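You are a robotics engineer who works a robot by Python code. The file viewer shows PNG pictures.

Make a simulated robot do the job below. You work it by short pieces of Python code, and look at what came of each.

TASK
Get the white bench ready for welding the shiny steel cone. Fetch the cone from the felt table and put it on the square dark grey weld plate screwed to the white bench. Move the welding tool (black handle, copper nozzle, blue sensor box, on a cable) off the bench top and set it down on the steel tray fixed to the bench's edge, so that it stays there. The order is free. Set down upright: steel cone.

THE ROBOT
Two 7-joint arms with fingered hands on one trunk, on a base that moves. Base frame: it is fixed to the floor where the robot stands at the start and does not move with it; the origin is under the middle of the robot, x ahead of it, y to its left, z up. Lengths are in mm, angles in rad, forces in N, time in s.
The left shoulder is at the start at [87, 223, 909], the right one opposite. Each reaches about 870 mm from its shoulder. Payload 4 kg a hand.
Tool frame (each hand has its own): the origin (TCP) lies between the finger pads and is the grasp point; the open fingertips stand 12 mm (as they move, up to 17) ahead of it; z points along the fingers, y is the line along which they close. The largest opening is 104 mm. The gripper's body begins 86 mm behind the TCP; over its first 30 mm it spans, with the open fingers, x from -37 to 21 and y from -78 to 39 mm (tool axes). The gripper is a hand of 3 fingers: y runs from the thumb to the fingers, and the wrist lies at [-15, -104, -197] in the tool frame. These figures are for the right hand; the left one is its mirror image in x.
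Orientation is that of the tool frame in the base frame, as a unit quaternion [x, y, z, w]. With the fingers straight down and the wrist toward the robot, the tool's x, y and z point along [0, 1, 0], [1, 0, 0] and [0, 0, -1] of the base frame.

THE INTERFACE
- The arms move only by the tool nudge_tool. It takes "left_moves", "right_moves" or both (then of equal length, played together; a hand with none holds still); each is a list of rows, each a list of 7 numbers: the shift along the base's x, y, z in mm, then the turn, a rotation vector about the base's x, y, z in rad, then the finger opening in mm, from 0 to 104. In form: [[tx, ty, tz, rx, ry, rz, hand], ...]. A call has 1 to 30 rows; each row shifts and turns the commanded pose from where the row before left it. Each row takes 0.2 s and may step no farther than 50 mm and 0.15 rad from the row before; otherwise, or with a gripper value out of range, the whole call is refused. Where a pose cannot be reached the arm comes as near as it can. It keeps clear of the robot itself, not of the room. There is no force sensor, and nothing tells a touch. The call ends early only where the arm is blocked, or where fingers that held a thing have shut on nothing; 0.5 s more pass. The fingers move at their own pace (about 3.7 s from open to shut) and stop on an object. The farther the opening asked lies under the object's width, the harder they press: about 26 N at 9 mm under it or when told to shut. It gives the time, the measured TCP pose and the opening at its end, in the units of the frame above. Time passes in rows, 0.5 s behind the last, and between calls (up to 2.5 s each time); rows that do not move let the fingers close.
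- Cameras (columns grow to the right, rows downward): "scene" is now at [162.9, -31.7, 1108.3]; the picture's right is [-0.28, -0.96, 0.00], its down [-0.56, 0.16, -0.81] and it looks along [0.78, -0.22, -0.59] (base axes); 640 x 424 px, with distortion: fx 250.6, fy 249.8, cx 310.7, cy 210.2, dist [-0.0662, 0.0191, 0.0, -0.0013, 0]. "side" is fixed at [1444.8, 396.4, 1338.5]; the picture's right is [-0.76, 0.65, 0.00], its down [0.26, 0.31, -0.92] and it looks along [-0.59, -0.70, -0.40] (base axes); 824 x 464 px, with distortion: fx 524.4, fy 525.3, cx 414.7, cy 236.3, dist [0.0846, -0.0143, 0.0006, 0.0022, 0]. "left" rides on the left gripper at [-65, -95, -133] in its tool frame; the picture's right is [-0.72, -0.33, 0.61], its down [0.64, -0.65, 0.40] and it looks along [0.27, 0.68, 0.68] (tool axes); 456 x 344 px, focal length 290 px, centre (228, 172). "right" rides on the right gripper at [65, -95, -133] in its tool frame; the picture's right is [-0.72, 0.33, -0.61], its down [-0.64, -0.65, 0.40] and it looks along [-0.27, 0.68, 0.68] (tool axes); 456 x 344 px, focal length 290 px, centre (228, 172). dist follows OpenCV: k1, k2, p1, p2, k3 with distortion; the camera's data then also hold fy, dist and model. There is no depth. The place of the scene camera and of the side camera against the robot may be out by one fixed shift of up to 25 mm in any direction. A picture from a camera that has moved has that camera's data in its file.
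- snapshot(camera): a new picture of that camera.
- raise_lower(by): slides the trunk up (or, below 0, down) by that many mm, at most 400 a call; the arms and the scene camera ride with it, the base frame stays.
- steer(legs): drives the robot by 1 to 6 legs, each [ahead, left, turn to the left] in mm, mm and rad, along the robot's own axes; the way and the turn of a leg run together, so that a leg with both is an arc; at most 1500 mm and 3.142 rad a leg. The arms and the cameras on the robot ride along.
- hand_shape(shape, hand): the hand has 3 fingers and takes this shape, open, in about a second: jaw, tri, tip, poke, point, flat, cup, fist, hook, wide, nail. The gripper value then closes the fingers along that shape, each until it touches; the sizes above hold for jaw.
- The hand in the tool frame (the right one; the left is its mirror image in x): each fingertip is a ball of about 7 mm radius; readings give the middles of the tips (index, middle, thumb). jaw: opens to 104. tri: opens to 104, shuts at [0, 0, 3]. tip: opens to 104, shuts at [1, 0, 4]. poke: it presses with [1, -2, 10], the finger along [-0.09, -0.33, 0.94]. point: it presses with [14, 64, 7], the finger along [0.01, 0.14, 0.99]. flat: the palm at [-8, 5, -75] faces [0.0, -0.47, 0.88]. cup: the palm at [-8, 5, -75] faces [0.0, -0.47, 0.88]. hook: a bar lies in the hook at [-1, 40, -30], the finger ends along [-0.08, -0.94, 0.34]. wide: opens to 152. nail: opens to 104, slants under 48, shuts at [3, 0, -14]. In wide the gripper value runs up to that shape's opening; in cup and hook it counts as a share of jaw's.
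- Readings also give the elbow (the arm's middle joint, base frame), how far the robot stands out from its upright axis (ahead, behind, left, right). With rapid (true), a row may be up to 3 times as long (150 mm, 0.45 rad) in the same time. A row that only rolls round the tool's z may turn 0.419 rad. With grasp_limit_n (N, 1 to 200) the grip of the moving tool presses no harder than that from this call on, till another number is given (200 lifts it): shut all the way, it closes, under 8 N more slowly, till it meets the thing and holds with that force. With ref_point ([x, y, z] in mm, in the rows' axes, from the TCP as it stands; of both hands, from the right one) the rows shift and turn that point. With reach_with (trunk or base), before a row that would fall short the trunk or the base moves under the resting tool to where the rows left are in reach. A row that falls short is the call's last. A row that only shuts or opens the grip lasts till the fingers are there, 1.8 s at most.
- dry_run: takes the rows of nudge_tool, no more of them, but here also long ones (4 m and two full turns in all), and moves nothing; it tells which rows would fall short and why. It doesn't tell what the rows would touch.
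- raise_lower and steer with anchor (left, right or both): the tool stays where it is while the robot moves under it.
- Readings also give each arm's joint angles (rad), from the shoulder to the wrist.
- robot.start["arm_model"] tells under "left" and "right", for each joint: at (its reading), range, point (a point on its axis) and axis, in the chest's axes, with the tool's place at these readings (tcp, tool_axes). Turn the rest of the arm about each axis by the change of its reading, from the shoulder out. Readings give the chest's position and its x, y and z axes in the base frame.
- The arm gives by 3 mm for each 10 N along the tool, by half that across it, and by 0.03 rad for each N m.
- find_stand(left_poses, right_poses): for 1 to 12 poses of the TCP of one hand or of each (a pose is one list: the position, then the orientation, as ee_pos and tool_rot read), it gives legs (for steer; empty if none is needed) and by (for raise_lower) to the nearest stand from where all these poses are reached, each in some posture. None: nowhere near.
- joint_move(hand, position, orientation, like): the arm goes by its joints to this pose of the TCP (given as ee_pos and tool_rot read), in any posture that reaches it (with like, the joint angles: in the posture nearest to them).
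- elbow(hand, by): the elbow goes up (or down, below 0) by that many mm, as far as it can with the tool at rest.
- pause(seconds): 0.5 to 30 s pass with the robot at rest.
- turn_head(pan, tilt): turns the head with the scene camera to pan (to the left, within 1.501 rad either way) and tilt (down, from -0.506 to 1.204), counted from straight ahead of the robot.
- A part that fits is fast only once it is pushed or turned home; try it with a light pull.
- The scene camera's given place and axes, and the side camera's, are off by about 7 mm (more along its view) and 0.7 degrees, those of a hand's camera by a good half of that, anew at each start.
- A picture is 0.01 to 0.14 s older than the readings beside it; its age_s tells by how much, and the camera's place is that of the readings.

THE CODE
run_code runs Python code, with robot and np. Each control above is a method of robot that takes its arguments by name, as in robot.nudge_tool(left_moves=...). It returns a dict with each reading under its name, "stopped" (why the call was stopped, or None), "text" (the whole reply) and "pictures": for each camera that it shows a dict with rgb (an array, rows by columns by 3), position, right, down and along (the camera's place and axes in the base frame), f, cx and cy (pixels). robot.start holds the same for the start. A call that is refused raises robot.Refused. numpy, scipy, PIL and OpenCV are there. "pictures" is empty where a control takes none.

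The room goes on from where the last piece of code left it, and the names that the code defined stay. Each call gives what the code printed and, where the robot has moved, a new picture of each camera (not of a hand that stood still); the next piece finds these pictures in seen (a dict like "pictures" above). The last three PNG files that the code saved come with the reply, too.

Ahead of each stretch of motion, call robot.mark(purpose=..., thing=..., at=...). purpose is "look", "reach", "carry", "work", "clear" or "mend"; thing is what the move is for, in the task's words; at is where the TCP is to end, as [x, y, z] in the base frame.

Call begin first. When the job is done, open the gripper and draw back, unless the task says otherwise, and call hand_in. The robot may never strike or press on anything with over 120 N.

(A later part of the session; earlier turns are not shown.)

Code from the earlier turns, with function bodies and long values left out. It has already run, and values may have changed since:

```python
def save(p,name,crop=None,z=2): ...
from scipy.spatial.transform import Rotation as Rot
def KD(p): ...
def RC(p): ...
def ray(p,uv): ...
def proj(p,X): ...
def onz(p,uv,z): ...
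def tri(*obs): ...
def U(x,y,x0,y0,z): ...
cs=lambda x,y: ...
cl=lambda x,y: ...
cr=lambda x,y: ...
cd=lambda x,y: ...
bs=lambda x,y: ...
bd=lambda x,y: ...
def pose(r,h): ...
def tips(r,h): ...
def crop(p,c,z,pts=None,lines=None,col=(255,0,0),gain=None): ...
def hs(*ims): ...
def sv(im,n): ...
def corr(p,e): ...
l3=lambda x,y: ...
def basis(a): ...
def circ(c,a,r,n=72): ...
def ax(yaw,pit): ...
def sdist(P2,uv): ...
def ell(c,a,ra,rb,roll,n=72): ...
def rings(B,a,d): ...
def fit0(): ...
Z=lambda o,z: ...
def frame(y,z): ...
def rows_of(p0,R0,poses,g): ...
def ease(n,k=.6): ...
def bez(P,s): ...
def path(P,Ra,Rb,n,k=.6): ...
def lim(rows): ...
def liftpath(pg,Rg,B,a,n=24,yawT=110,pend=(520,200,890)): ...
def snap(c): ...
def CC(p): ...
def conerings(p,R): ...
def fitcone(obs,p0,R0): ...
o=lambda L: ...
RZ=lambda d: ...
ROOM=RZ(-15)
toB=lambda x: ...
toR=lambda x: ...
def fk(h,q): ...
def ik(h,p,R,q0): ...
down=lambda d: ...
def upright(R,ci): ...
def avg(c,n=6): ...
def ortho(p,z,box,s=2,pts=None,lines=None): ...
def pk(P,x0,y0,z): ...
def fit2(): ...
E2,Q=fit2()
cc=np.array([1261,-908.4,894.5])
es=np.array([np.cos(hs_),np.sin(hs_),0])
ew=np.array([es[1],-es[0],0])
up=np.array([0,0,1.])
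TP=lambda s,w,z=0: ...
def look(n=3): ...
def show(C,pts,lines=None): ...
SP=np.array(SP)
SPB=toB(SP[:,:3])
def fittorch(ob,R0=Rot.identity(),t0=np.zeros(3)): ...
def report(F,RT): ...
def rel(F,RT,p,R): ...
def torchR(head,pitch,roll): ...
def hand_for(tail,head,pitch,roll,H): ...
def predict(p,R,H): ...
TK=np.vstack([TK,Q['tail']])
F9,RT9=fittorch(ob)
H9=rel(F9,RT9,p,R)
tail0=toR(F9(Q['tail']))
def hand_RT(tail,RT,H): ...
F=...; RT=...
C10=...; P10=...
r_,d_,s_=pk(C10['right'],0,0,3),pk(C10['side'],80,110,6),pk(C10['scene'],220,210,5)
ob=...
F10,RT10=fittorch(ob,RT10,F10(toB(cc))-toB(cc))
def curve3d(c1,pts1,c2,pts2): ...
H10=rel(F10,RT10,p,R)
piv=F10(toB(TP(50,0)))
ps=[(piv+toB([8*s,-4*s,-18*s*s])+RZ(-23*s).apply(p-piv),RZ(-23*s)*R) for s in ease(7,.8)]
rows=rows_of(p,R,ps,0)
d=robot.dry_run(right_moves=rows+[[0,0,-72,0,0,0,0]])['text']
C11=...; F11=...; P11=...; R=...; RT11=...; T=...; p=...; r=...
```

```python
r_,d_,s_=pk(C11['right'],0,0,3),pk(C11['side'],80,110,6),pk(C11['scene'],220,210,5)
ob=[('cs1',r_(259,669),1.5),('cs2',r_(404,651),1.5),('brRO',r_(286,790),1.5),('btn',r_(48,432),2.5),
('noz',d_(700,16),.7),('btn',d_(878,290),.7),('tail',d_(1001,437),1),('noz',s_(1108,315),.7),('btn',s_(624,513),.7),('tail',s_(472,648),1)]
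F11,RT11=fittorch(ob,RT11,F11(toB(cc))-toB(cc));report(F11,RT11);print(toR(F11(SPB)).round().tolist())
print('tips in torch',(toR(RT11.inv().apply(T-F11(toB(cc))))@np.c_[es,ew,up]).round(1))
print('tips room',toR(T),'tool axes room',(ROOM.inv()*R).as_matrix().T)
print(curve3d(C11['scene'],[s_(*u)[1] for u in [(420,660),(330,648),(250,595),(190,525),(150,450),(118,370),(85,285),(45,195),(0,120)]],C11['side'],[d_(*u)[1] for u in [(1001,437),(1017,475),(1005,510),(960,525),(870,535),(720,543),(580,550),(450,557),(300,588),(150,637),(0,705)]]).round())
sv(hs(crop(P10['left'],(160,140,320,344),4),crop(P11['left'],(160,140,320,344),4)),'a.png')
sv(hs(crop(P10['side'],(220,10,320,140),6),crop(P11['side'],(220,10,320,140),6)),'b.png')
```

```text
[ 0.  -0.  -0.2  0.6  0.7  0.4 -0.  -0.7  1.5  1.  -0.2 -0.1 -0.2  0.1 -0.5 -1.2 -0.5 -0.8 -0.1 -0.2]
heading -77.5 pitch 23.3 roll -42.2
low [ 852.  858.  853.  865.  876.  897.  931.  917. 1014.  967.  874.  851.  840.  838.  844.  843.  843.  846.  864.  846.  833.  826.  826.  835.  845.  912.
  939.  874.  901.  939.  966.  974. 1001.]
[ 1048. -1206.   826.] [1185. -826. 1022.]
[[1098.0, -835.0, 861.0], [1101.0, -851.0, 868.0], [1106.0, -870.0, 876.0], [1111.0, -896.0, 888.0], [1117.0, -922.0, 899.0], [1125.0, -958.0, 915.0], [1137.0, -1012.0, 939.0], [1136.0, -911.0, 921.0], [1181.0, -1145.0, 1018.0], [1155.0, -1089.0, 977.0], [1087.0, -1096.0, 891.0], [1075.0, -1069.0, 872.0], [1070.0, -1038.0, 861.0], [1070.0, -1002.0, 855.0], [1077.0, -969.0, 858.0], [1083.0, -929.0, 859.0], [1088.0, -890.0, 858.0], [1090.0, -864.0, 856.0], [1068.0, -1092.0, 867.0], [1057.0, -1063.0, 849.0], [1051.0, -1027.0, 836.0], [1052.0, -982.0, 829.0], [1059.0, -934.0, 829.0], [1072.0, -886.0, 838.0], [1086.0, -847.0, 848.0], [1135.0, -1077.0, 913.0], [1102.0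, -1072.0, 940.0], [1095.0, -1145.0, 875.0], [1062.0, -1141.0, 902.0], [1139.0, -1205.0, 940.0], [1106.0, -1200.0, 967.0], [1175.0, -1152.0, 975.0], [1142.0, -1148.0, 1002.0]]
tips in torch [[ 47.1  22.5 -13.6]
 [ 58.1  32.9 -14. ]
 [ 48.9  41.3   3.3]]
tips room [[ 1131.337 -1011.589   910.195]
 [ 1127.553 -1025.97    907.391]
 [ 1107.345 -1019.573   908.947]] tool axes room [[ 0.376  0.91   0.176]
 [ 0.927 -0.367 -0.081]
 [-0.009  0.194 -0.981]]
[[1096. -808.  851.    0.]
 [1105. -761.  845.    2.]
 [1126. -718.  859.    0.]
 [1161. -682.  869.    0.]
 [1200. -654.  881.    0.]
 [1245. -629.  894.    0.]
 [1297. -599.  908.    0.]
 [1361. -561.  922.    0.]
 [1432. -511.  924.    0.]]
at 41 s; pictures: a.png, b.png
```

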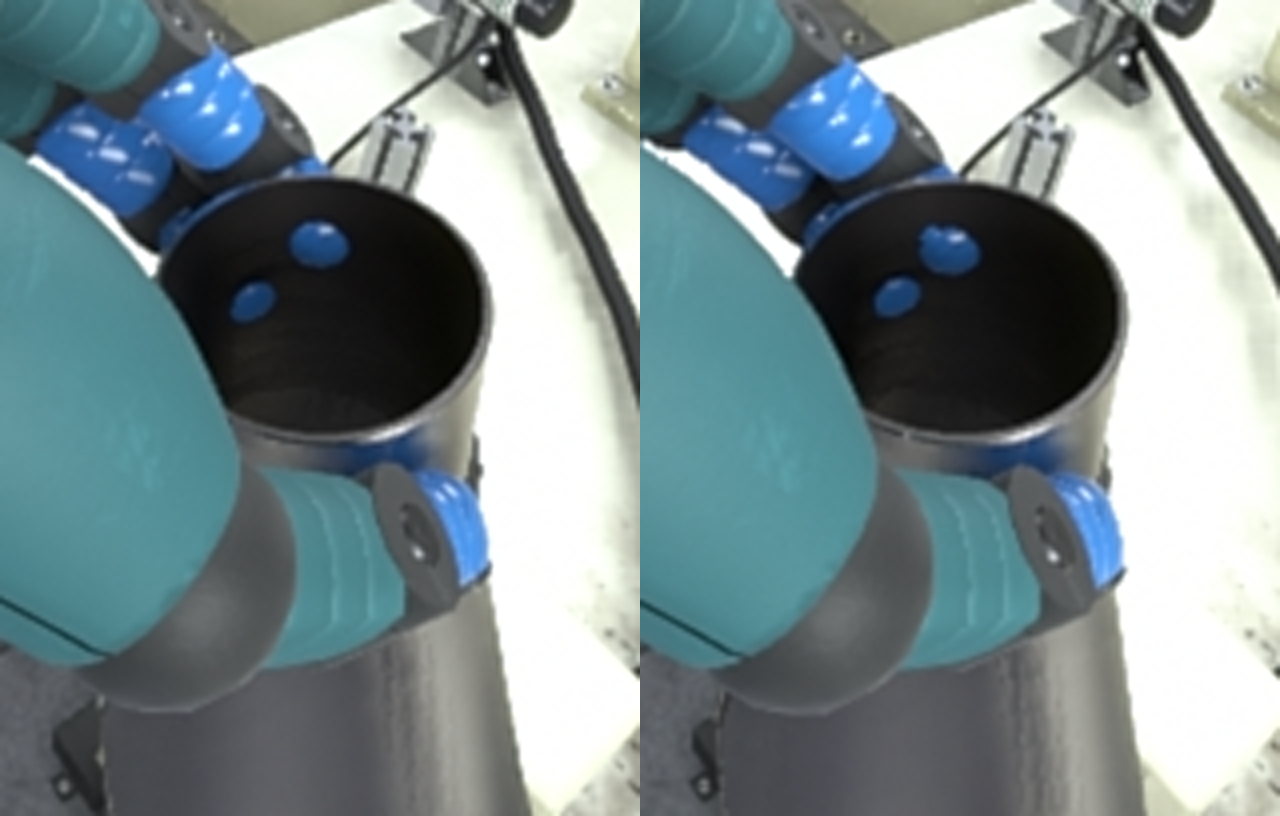

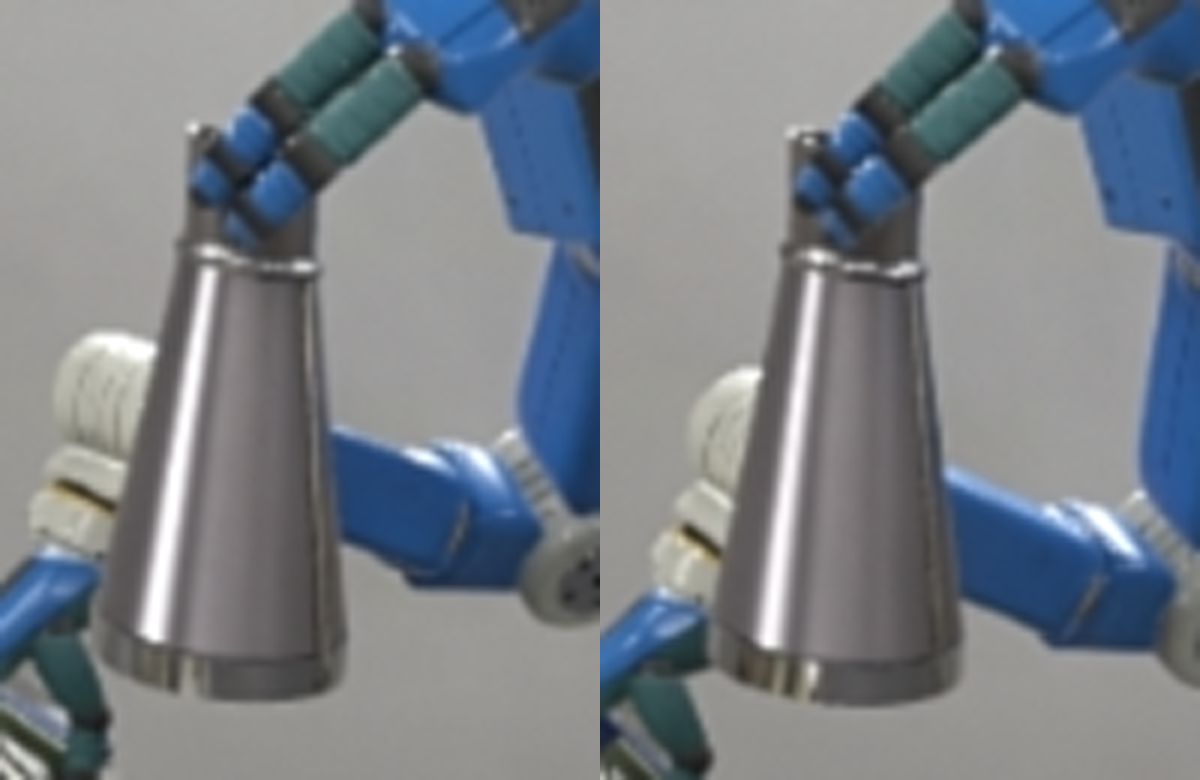

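```python
p,R=pose(r,'right');H11=rel(F11,RT11,p,R)
piv=F11(toB(TP(50,0)));print(toR(piv));axT=RT11.apply(toB(es))
sgn=np.sign(np.cross(axT,RT11.apply(toB(ew)))[2])
K=[(-5,0,-2,2),(-13,-1,-5,5),(-21,-1,-10,8),(-27,-2,-16,11),(-30,-2,-23,12),(-29,-3,-30,12),(-25,-3,-38,11),(-21,-4,-45,10),(-19,-4,-50,9)]
ps=[]
for du,dv,dz,an in K:
    W=Rot.from_rotvec(axT*sgn*np.radians(an));ps.append((piv+toB([du,dv,dz])+W.apply(p-piv),W*R))
    F,RT=predict(*ps[-1],H11);X=toR(F(SPB));print(toR(ps[-1][0]).round(),X[[0,12,13,27]].round().tolist())
rows=rows_of(p,R,ps,0);print(lim(rows))
d=robot.dry_run(right_moves=rows)['text'];print(d)
if d.startswith('every row'):
    r=robot.nudge_tool(right_moves=rows);print(r['text'])
    P12,C12=look();S12=r;T=tips(r,'right');p,R=pose(r,'right')
    F12,RT12=predict(p,R,H11);show(C12,T)
```

```text
[ 1135.002 -1003.105   934.999]
[ 1117. -1013.   908.] [[1093.0, -835.0, 859.0], [1062.0, -1038.0, 861.0], [1063.0, -1001.0, 855.0], [1086.0, -1145.0, 875.0]]
[ 1107. -1014.   906.] [[1085.0, -836.0, 856.0], [1050.0, -1038.0, 861.0], [1051.0, -1002.0, 855.0], [1072.0, -1146.0, 876.0]]
[ 1098. -1014.   902.] [[1077.0, -836.0, 851.0], [1038.0, -1037.0, 860.0], [1040.0, -1001.0, 854.0], [1059.0, -1145.0, 875.0]]
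[ 1091. -1015.   897.] [[1071.0, -837.0, 845.0], [1028.0, -1037.0, 858.0], [1031.0, -1001.0, 851.0], [1048.0, -1146.0, 873.0]]
[ 1087. -1015.   890.] [[1068.0, -837.0, 838.0], [1024.0, -1037.0, 853.0], [1027.0, -1001.0, 845.0], [1043.0, -1145.0, 868.0]]
[ 1088. -1016.   883.] [[1069.0, -838.0, 831.0], [1025.0, -1038.0, 846.0], [1028.0, -1002.0, 838.0], [1044.0, -1146.0, 861.0]]
[ 1093. -1016.   875.] [[1073.0, -838.0, 823.0], [1030.0, -1038.0, 836.0], [1033.0, -1002.0, 829.0], [1050.0, -1147.0, 851.0]]
[ 1097. -1017.   867.] [[1077.0, -839.0, 816.0], [1036.0, -1040.0, 828.0], [1038.0, -1004.0, 821.0], [1056.0, -1148.0, 843.0]]
[ 1100. -1017.   862.] [[1079.0, -839.0, 811.0], [1039.0, -1040.0, 822.0], [1041.0, -1004.0, 815.0], [1059.0, -1148.0, 836.0]]
(9, np.float64(10.2), np.float64(0.052))
every row is in reach
right fingertips at the last pose, as now bent (base frame): [[807.0, -1268.0, 860.0], [799.0, -1280.0, 859.0], [782.0, -1268.0, 863.0]]
t: 42.9
left_ee_pos: [902.0, -749.7, 1271.0]
left_tool_rot: [0.284, 0.851, -0.143, 0.418]
left_grip_width: 35.3
left_shape: jaw
left_fingertips: [[-5.8, 25.3, 4.0], [11.1, 27.9, 3.0], [0.7, -26.5, 2.7]]
left_joint angles: [0.787, 1.26, -0.293, 2.513, 0.799, -1.686, 2.337]
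left_elbow: [619.5, -452.2, 1254.7]
right_ee_pos: [798.2, -1266.6, 867.1]
right_tool_rot: [0.905, 0.409, -0.004, -0.119]
right_grip_width: 18.5
right_shape: jaw
right_fingertips: [[4.8, 5.4, -0.7], [-10.6, 11.0, 0.8], [-9.8, -8.6, -1.4]]
right_joint angles: [-0.18, 0.494, -0.056, 2.19, 0.194, -1.614, 0.99]
right_elbow: [429.0, -1328.4, 996.5]
right joints allow a turn about the tool's z of: [0.873, -4.363]
trunk travel left (down, up): [-695.0, 245.0]
robot x, y, heading: [387.6, -955.2, 0.012]
stands out: [551.0, 330.0, 573.0, 446.0]
chest position: [388.4, -957.1, 1280.9]
chest axes: [[0.9999, 0.0117, -0.0031], [-0.0117, 0.9999, 0.0003], [0.0031, -0.0002, 1.0]]
head pan, tilt: [-0.279, 0.625]
at 43 s; pictures: scene, right, side, a.png, b.png, c.png
```

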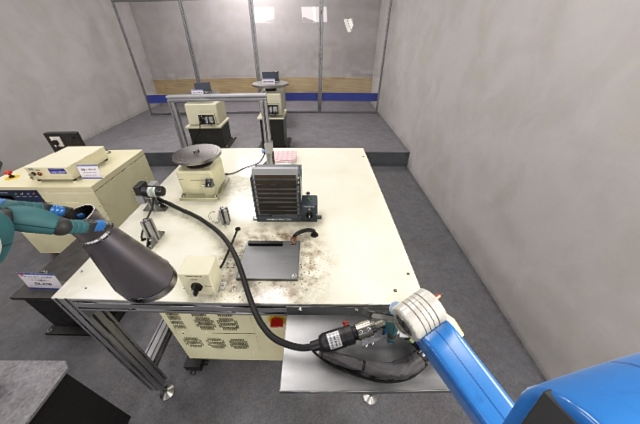

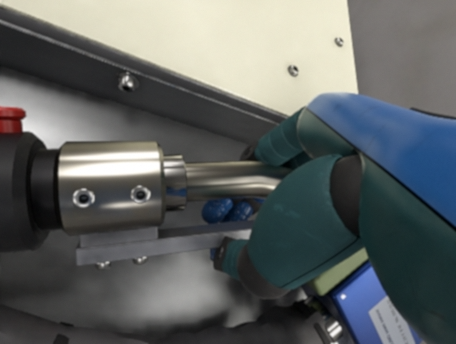

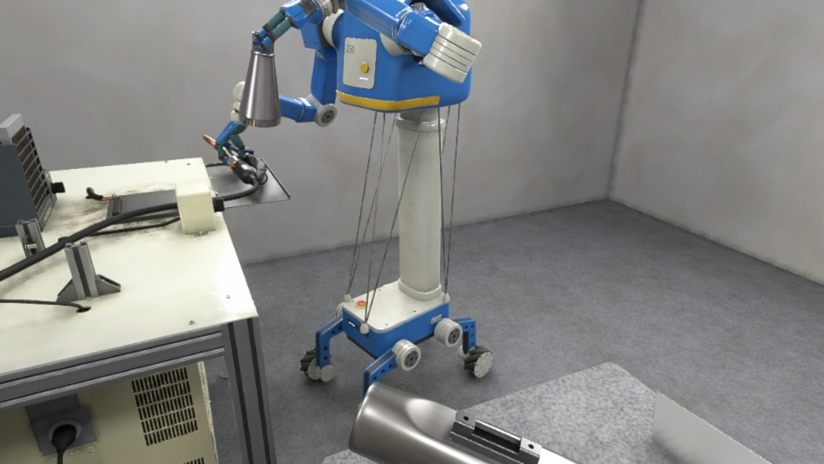

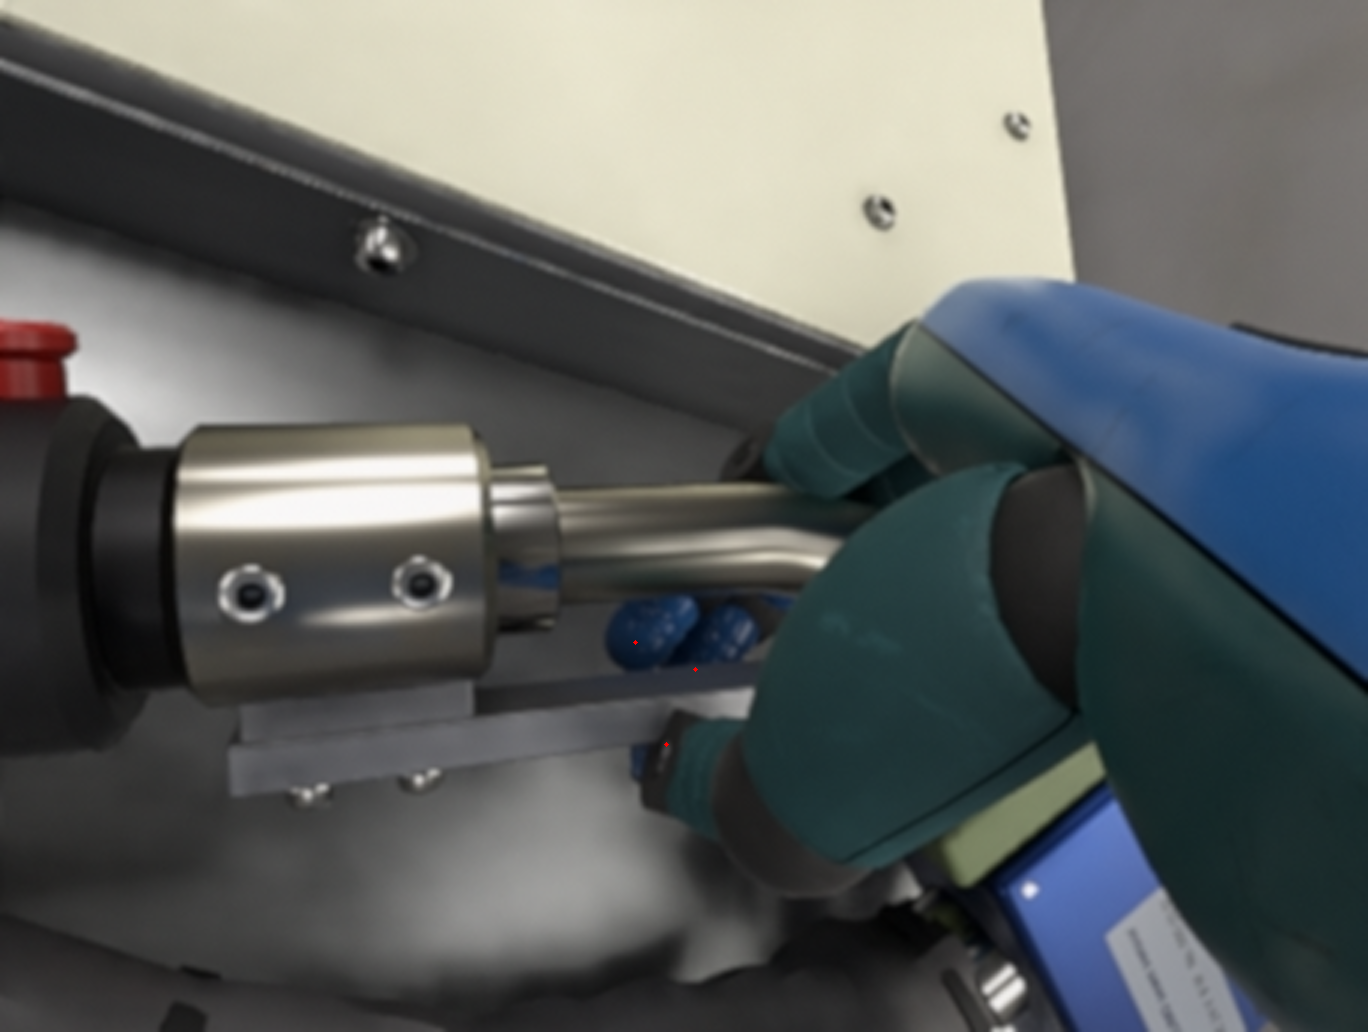

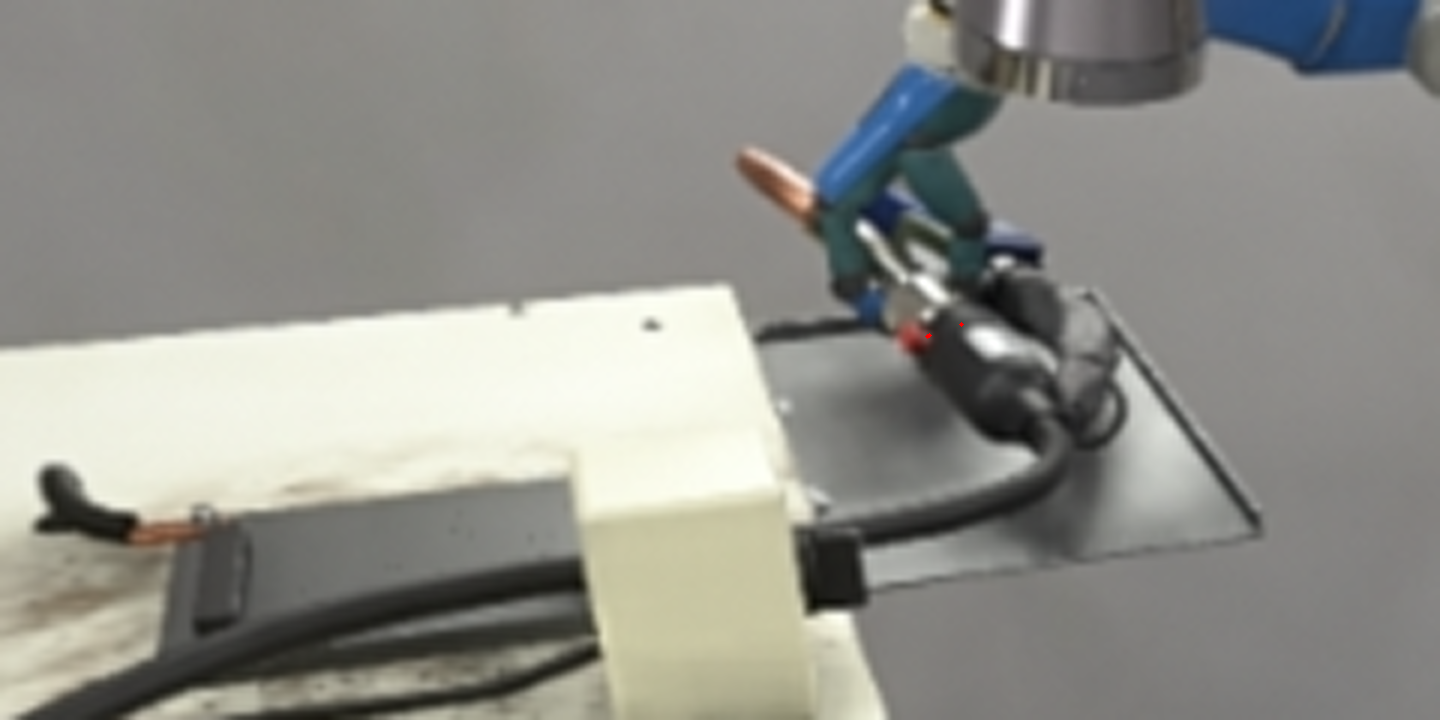

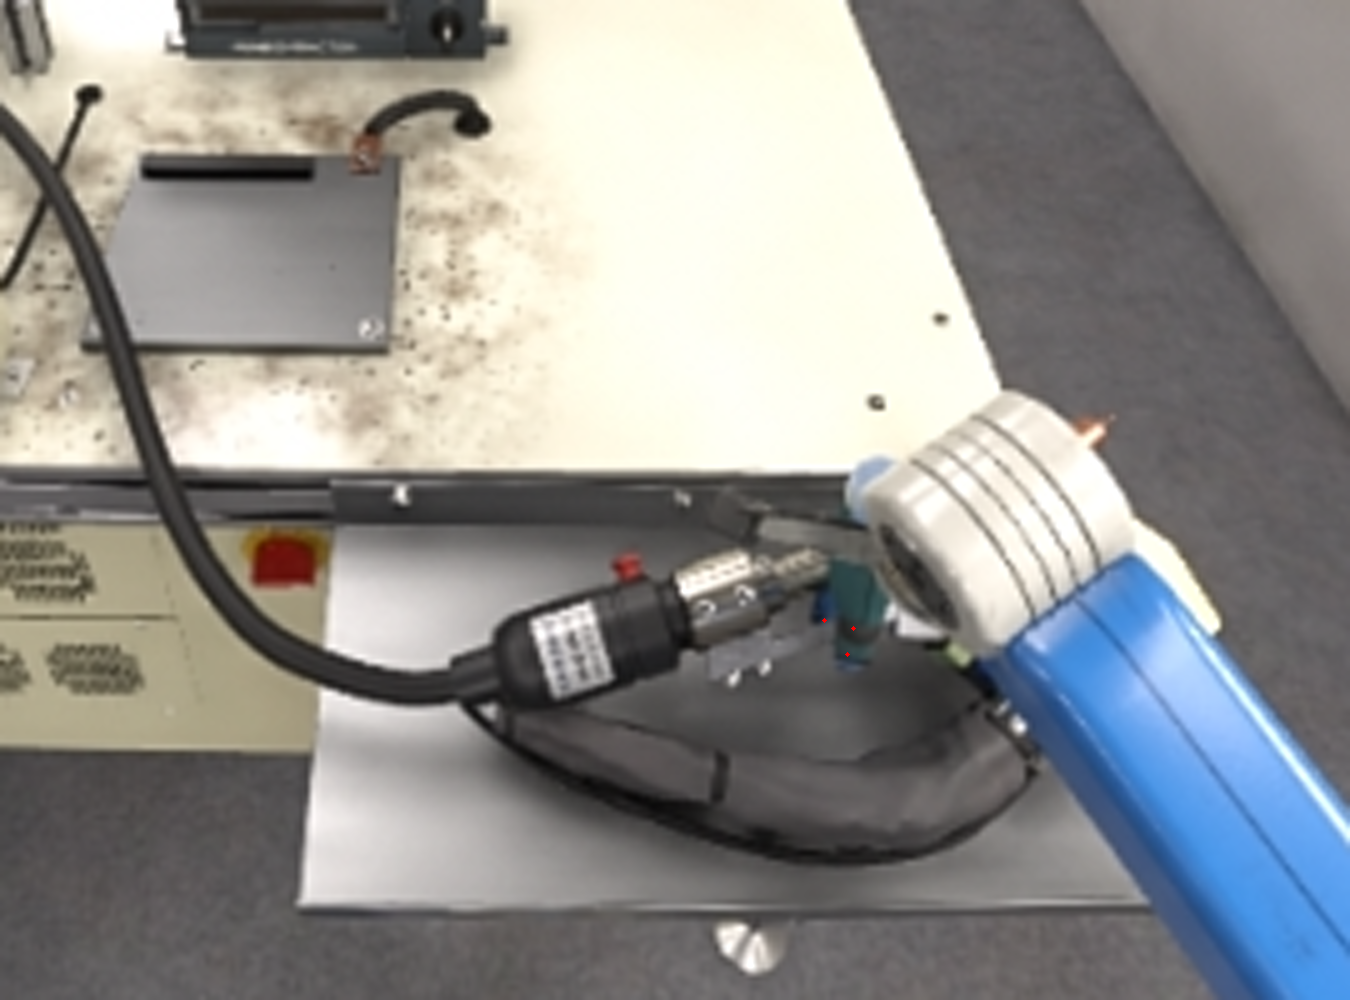

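```python
r_,d_,s_=pk(C12['right'],0,0,3),pk(C12['side'],80,110,6),pk(C12['scene'],220,210,5)
ob=[('cs1',r_(251,595),1.5),('cs2',r_(421,583),1.5),('brRO',r_(232,797),1.5),('btn',r_(18,334),3.5),('b1',r_(310,797),2.5),('b2',r_(419,780),2.5),
('noz',d_(744,157),.7),('btn',d_(908,337),.7),('tail',d_(1046,422),1),('noz',s_(1102,428),.7),('btn',s_(626,560),.7),('tail',s_(454,680),1)]
F12,RT12=fittorch(ob,RT12,F12(toB(cc))-toB(cc));report(F12,RT12);print(toR(F12(SPB)).round().tolist())
print('tips in torch',(toR(RT12.inv().apply(T-F12(toB(cc))))@np.c_[es,ew,up]).round(1))
print('tips room',toR(T),'tool axes room',(ROOM.inv()*R).as_matrix().T,'grip pt',toR(F12(toB(TP(50,0)))))
# tray floor height from the back-plate fold
for uv in [(330,300),(550,372),(720,425)]:
    o_,d_=ray(*r_(*uv));o_,d_=toR(o_),toR(d_);print('fold',o_+d_*(1188.5-o_[0])/d_[0])
print(toR(tri(r_(381,250),s_(682,497),pk(C12['side'],80,110,6)(786,406))[0]))
```

```text
[-0.1 -0.4  0.6  0.2 -1.   0.6 -0.1 -0.8  0.4 -1.6  0.8 -0.4  1.7  0.2  0.4  0.   0.3  1.2 -0.3 -0.   0.3  0.   0.2  1.2]
heading -77.7 pitch 10.2 roll -23.3
low [856. 858. 849. 854. 859. 871. 892. 891. 934. 908. 852. 838. 833. 836. 842. 843. 846. 850. 853. 844. 838. 837. 839. 846. 854. 869. 908. 844. 883. 878. 916.
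 900. 939.]
[  993. -1207.   833.] [1173. -817.  942.]
[[1075.0, -826.0, 865.0], [1079.0, -843.0, 868.0], [1084.0, -864.0, 872.0], [1090.0, -891.0, 877.0], [1096.0, -920.0, 882.0], [1104.0, -958.0, 889.0], [1117.0, -1016.0, 900.0], [1124.0, -914.0, 895.0], [1169.0, -1163.0, 938.0], [1138.0, -1099.0, 918.0], [1040.0, -1086.0, 869.0], [1025.0, -1056.0, 859.0], [1021.0, -1024.0, 854.0], [1024.0, -987.0, 853.0], [1036.0, -956.0, 856.0], [1048.0, -917.0, 859.0], [1058.0, -879.0, 861.0], [1062.0, -853.0, 860.0], [1014.0, -1077.0, 856.0], [1001.0, -1045.0, 847.0], [996.0, -1007.0, 841.0], [1000.0, -961.0, 840.0], [1013.0, -915.0, 842.0], [1035.0, -871.0, 849.0], [1058.0, -835.0, 857.0], [1096.0, -1076.0, 870.0], [1077.0, -1073.0, 909.0], [1033.0, -1133.0, 845.0], [1015.0, -1130.0, 884.0], [1091.0, -1206.0, 879.0], [1073.0, -1203.0, 917.0], [1145.0, -1163.0, 901.0], [1127.0, -1160.0, 940.0]]
tips in torch [[ 50.9  22.3 -24.5]
 [ 64.8  30.  -28.3]
 [ 54.2  39.7 -14.8]]
tips room [[ 1105.842 -1015.006   867.032]
 [ 1103.582 -1030.789   862.964]
 [ 1087.062 -1022.153   869.457]] tool axes room [[ 0.451  0.888  0.09 ]
 [ 0.879 -0.424 -0.219]
 [-0.156  0.178 -0.972]] grip pt [ 1114.789 -1006.532   897.753]
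fold [1188.5   -947.489  818.753]
fold [ 1188.5   -1004.777   817.106]
fold [ 1188.5   -1058.41    816.997]
[1184.977 -954.598  853.953]
at 43 s; pictures: none, as the robot has not moved
```

```python
rows=[[*map(float,toB([0.4,0.4,dz])),0,0,0,0] for dz in (-5,-7,-7,-6,-4)]
r=robot.nudge_tool(right_moves=rows);print(r['text'])
P13,C13=look();S13=r;T=tips(r,'right');p,R=pose(r,'right');print(toR(p),toR(T))
show(C13,T)
```

```text
t: 44.2
left_ee_pos: [902.3, -749.9, 1271.0]
left_tool_rot: [0.284, 0.851, -0.143, 0.418]
left_grip_width: 35.3
left_shape: jaw
left_fingertips: [[-5.3, 25.2, 4.0], [10.8, 26.6, 3.5], [-1.3, -27.4, 3.2]]
left_joint angles: [0.789, 1.26, -0.293, 2.513, 0.799, -1.688, 2.337]
left_elbow: [619.5, -452.2, 1254.7]
right_ee_pos: [800.6, -1265.2, 837.3]
right_tool_rot: [0.904, 0.412, 0.0, -0.116]
right_grip_width: 19.7
right_shape: jaw
right_fingertips: [[5.0, 4.9, -0.9], [-11.5, 10.9, 0.1], [-9.7, -9.0, -2.6]]
right_joint angles: [-0.204, 0.476, -0.089, 2.121, 0.154, -1.51, 0.991]
right_elbow: [421.2, -1324.5, 995.3]
right joints allow a turn about the tool's z of: [1.047, -4.189]
trunk travel left (down, up): [-695.0, 245.0]
robot x, y, heading: [387.6, -955.2, 0.012]
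stands out: [551.0, 330.0, 573.0, 440.0]
chest position: [388.6, -957.3, 1280.8]
chest axes: [[0.9999, 0.0117, -0.0033], [-0.0117, 0.9999, 0.0005], [0.0033, -0.0004, 1.0]]
head pan, tilt: [-0.279, 0.625]
[ 1100.778 -1014.879   837.3  ] [[ 1107.465 -1012.643   837.626]
 [ 1105.268 -1029.67    833.819]
 [ 1088.889 -1020.201   840.79 ]]
at 44 s; pictures: scene, right, side, a.png, b.png, c.png
```

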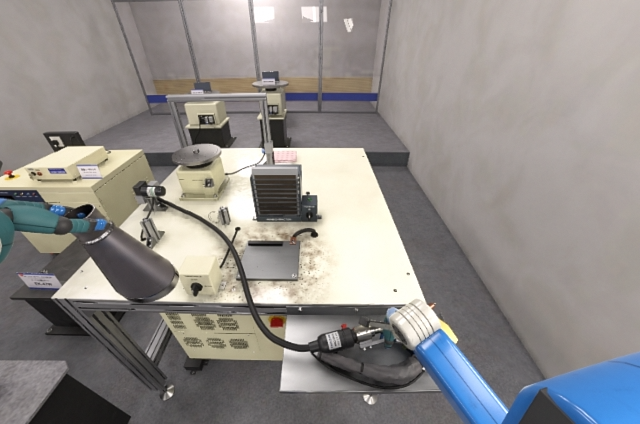

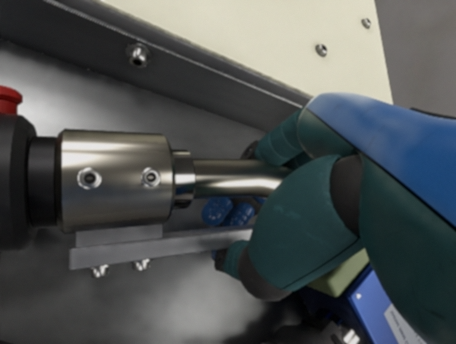

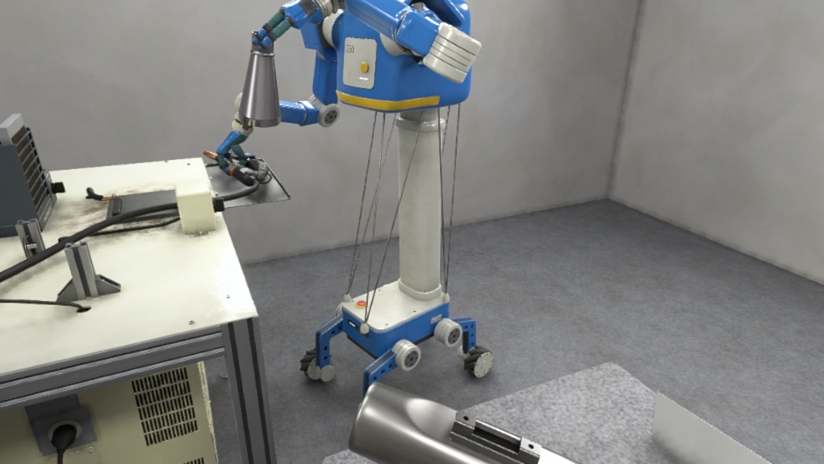

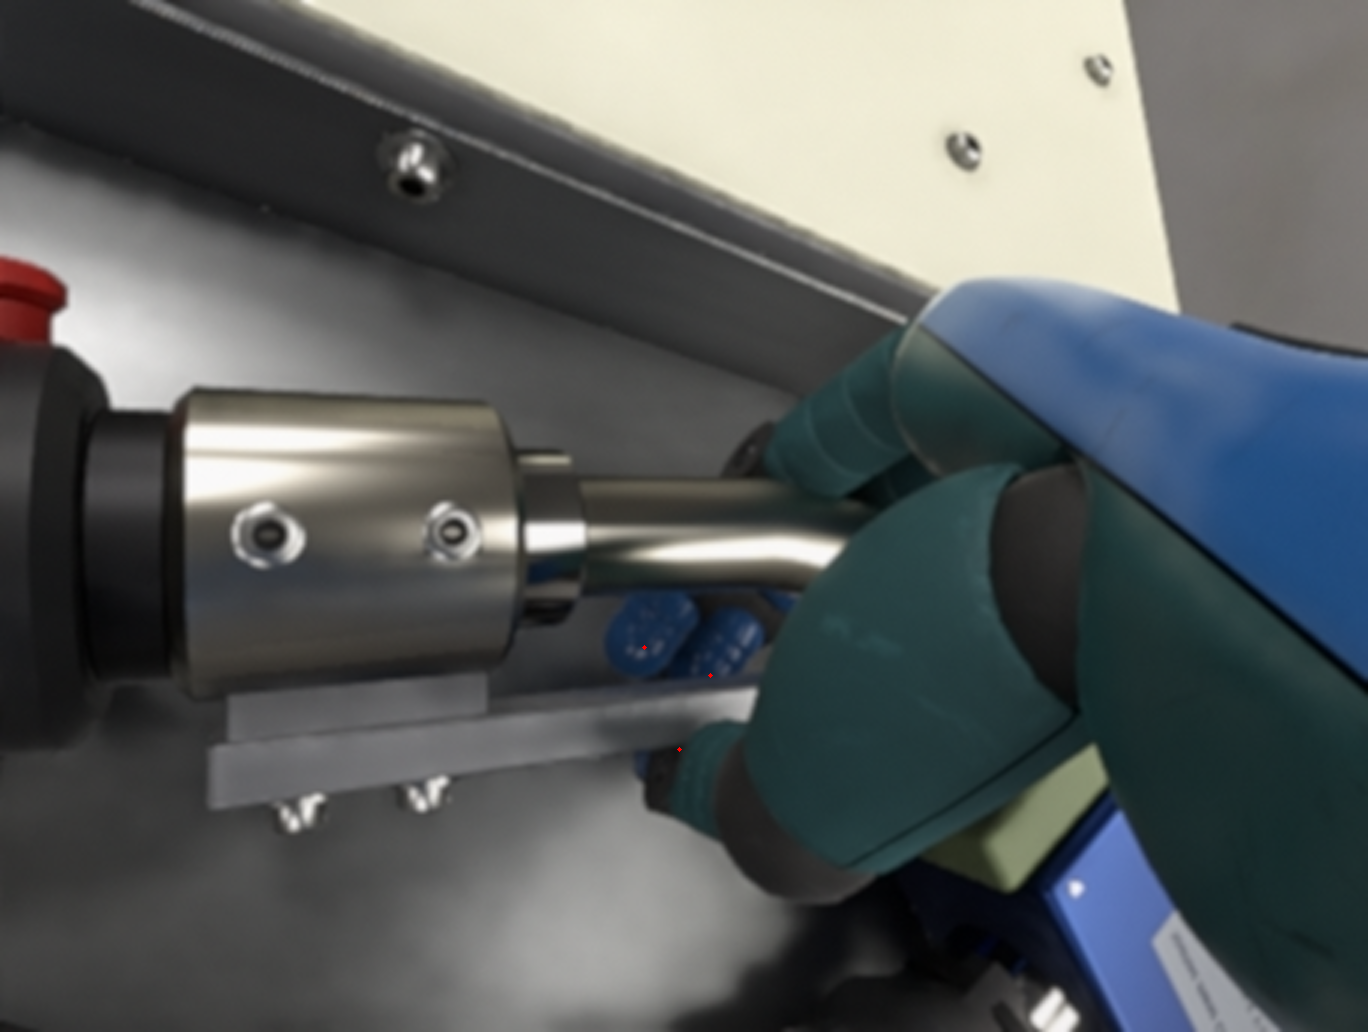

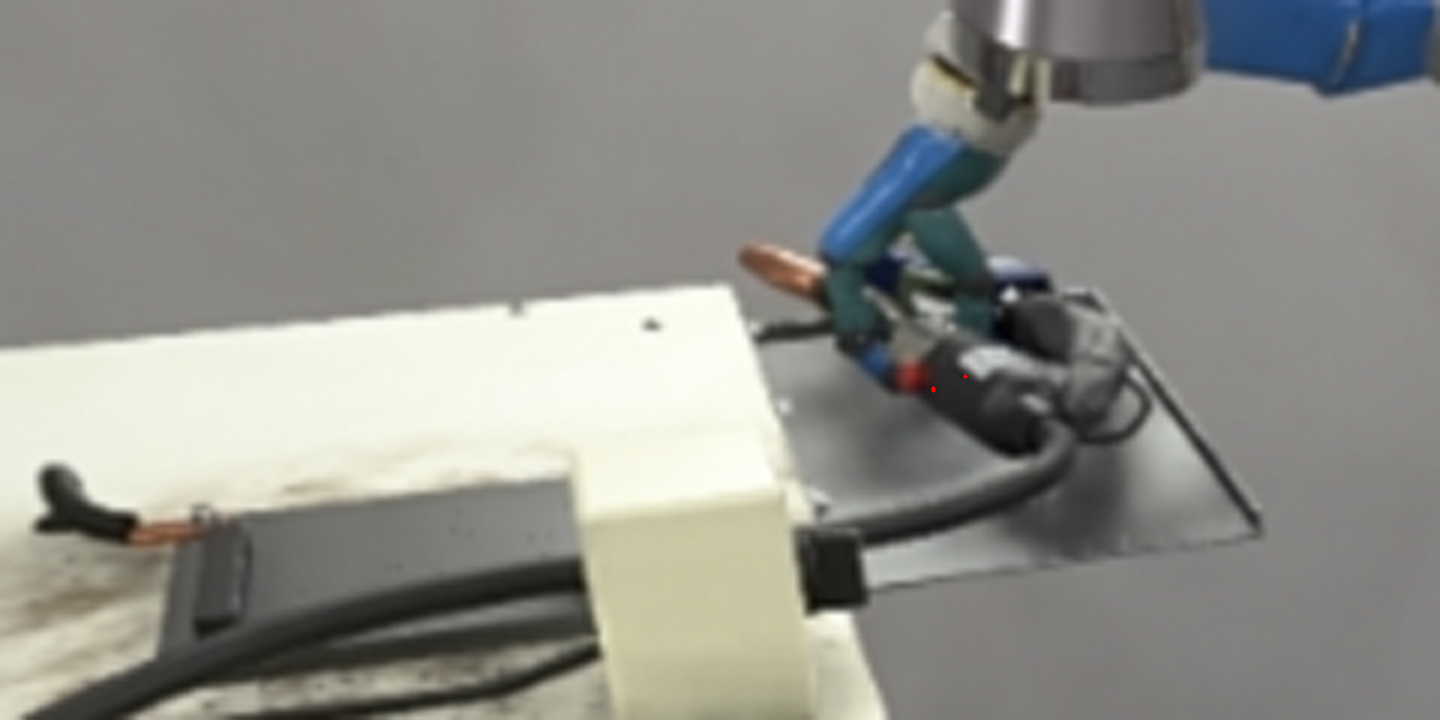

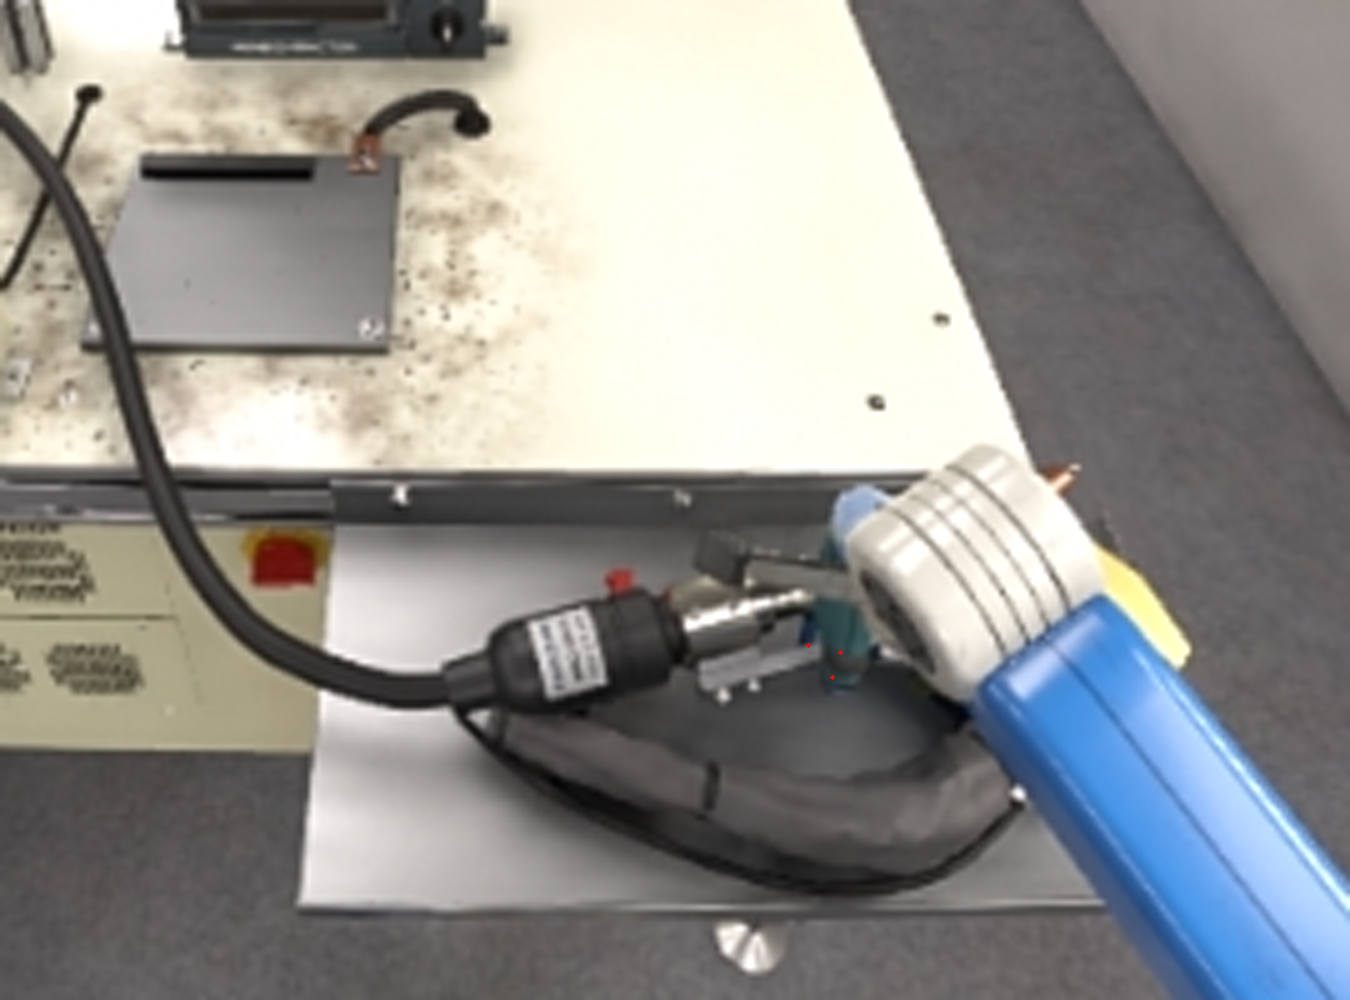

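```python
r_,d_,s_=pk(C13['right'],0,0,3),pk(C13['side'],80,110,6),pk(C13['scene'],220,210,5)
ob=[('cs1',r_(268,535),1.5),('cs2',r_(453,532),1.5),('brRO',r_(209,808),1.5),('b1',r_(300,818),2.5),('b2',r_(425,798),2.5),
('noz',d_(746,257),.7),('btn',d_(906,376),.7),('noz',s_(1066,476),.7),('btn',s_(618,574),.7),('tail',s_(445,684),1)]
F13,RT13=fittorch(ob,RT12,F12(toB(cc))-toB(cc)-[0,0,25]);report(F13,RT13);print(toR(F13(SPB)).round().tolist())
print('tips in torch',(toR(RT13.inv().apply(T-F13(toB(cc))))@np.c_[es,ew,up]).round(1),'grip pt',toR(F13(toB(TP(50,0)))))
for uv in [(20,122),(267,210),(605,328),(790,393)]:
    o_,dd=ray(*r_(*uv));o_,dd=toR(o_),toR(dd);print('fold',o_+dd*(1189-o_[0])/dd[0])
print(toR(tri(r_(414,172),pk(C12['right'],0,0,3)(381,250),s_(682,497),d_(786,406))[0]))
```

```text
[ 0.3 -0.1  0.7 -0.  -0.4  0.4 -0.1 -1.9  0.3 -0.7  2.2 -0.5  1.2  0.3 -0.7  0.2 -0.8  0.3 -0.7  0.8]
heading -77.0 pitch 2.0 roll -13.3
low [855. 855. 843. 844. 845. 851. 863. 871. 880. 867. 833. 826. 825. 831. 838. 840. 844. 850. 841. 838. 837. 839. 844. 850. 857. 840. 882. 823. 865. 837. 879.
 852. 893.]
[  986. -1201.   823.] [1180. -810.  895.]
[[1075.0, -819.0, 864.0], [1079.0, -837.0, 865.0], [1084.0, -858.0, 866.0], [1090.0, -885.0, 867.0], [1097.0, -915.0, 868.0], [1106.0, -954.0, 869.0], [1119.0, -1012.0, 871.0], [1126.0, -910.0, 875.0], [1176.0, -1162.0, 884.0], [1142.0, -1096.0, 877.0], [1037.0, -1079.0, 850.0], [1021.0, -1048.0, 847.0], [1015.0, -1015.0, 846.0], [1019.0, -979.0, 848.0], [1032.0, -948.0, 852.0], [1045.0, -910.0, 856.0], [1056.0, -872.0, 859.0], [1060.0, -846.0, 860.0], [1008.0, -1069.0, 844.0], [994.0, -1036.0, 841.0], [989.0, -998.0, 840.0], [993.0, -952.0, 842.0], [1007.0, -906.0, 847.0], [1031.0, -862.0, 853.0], [1055.0, -827.0, 860.0], [1091.0, -1068.0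, 841.0], [1081.0, -1069.0, 883.0], [1024.0, -1124.0, 824.0], [1014.0, -1124.0, 866.0], [1086.0, -1199.0, 838.0], [1076.0, -1200.0, 880.0], [1145.0, -1158.0, 853.0], [1135.0, -1159.0, 894.0]]
tips in torch [[ 56.9  18.9 -30. ]
 [ 72.8  25.7 -32.9]
 [ 60.2  37.5 -22.5]] grip pt [ 1116.818 -1002.21    870.936]
fold [1189.    -885.13   819.531]
fold [1189.    -927.782  818.773]
fold [ 1189.    -1004.015   818.36 ]
fold [ 1189.    -1058.4     817.887]
[1184.545 -953.777  853.724]
at 44 s; pictures: none, as the robot has not moved
```

```python
w=np.cross(R.apply([0,1,0]),[0,0,1.]);w/=np.linalg.norm(w)
n=13;gs=np.linspace(15,68,n)
rows=[[*map(float,toB([7/n,0,0.5/n])),*map(float,w*np.radians(12)/n),float(g)] for g in gs]
d=robot.dry_run(right_moves=rows+[[0,0,150,0,0,0,68]])['text'];print(d)
robot.mark(purpose="clear",thing="welding tool",at=toB([1108,-1015,837]).tolist())
r=robot.nudge_tool(right_moves=rows);print(r['text'])
P14,C14=look();S14=r;T=tips(r,'right');p,R=pose(r,'right');print(toR(p),toR(T))
show(C14,T)
```

```text
every row is in reach
right fingertips at the last pose, as now bent (base frame): [[815.0, -1267.0, 984.0], [809.0, -1282.0, 982.0], [794.0, -1269.0, 983.0]]
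t: 47.9
left_ee_pos: [901.4, -748.4, 1272.0]
left_tool_rot: [0.284, 0.851, -0.143, 0.418]
left_grip_width: 35.3
left_shape: jaw
left_fingertips: [[-5.3, 25.2, 4.0], [10.8, 26.6, 3.5], [0.0, -27.1, 2.5]]
left_joint angles: [0.789, 1.26, -0.293, 2.512, 0.799, -1.686, 2.337]
left_elbow: [620.8, -449.7, 1250.9]
right_ee_pos: [807.5, -1267.3, 832.9]
right_tool_rot: [0.909, 0.415, 0.044, -0.011]
right_grip_width: 67.6
right_shape: jaw
right_fingertips: [[6.5, 39.9, 3.7], [-10.8, 40.5, 4.0], [0.0, -41.7, 2.5]]
right_joint angles: [-0.271, 0.461, -0.192, 2.143, -0.136, -1.353, 1.094]
right_elbow: [399.5, -1317.6, 993.4]
right joints allow a turn about the tool's z of: [1.396, -1.396]
trunk travel left (down, up): [-695.0, 245.0]
robot x, y, heading: [387.6, -955.2, 0.012]
stands out: [550.0, 330.0, 574.0, 431.0]
chest position: [386.4, -956.5, 1280.7]
chest axes: [[0.9999, 0.0117, -0.002], [-0.0117, 0.9999, -0.0007], [0.002, 0.0007, 1.0]]
head pan, tilt: [-0.279, 0.625]
[ 1107.986 -1015.121   832.9  ] [[ 1146.879 -1026.493   830.453]
 [ 1139.914 -1042.237   828.623]
 [ 1070.635  -996.685   829.722]]
at 48 s; pictures: scene, right, side, a.png, b.png, c.png
```

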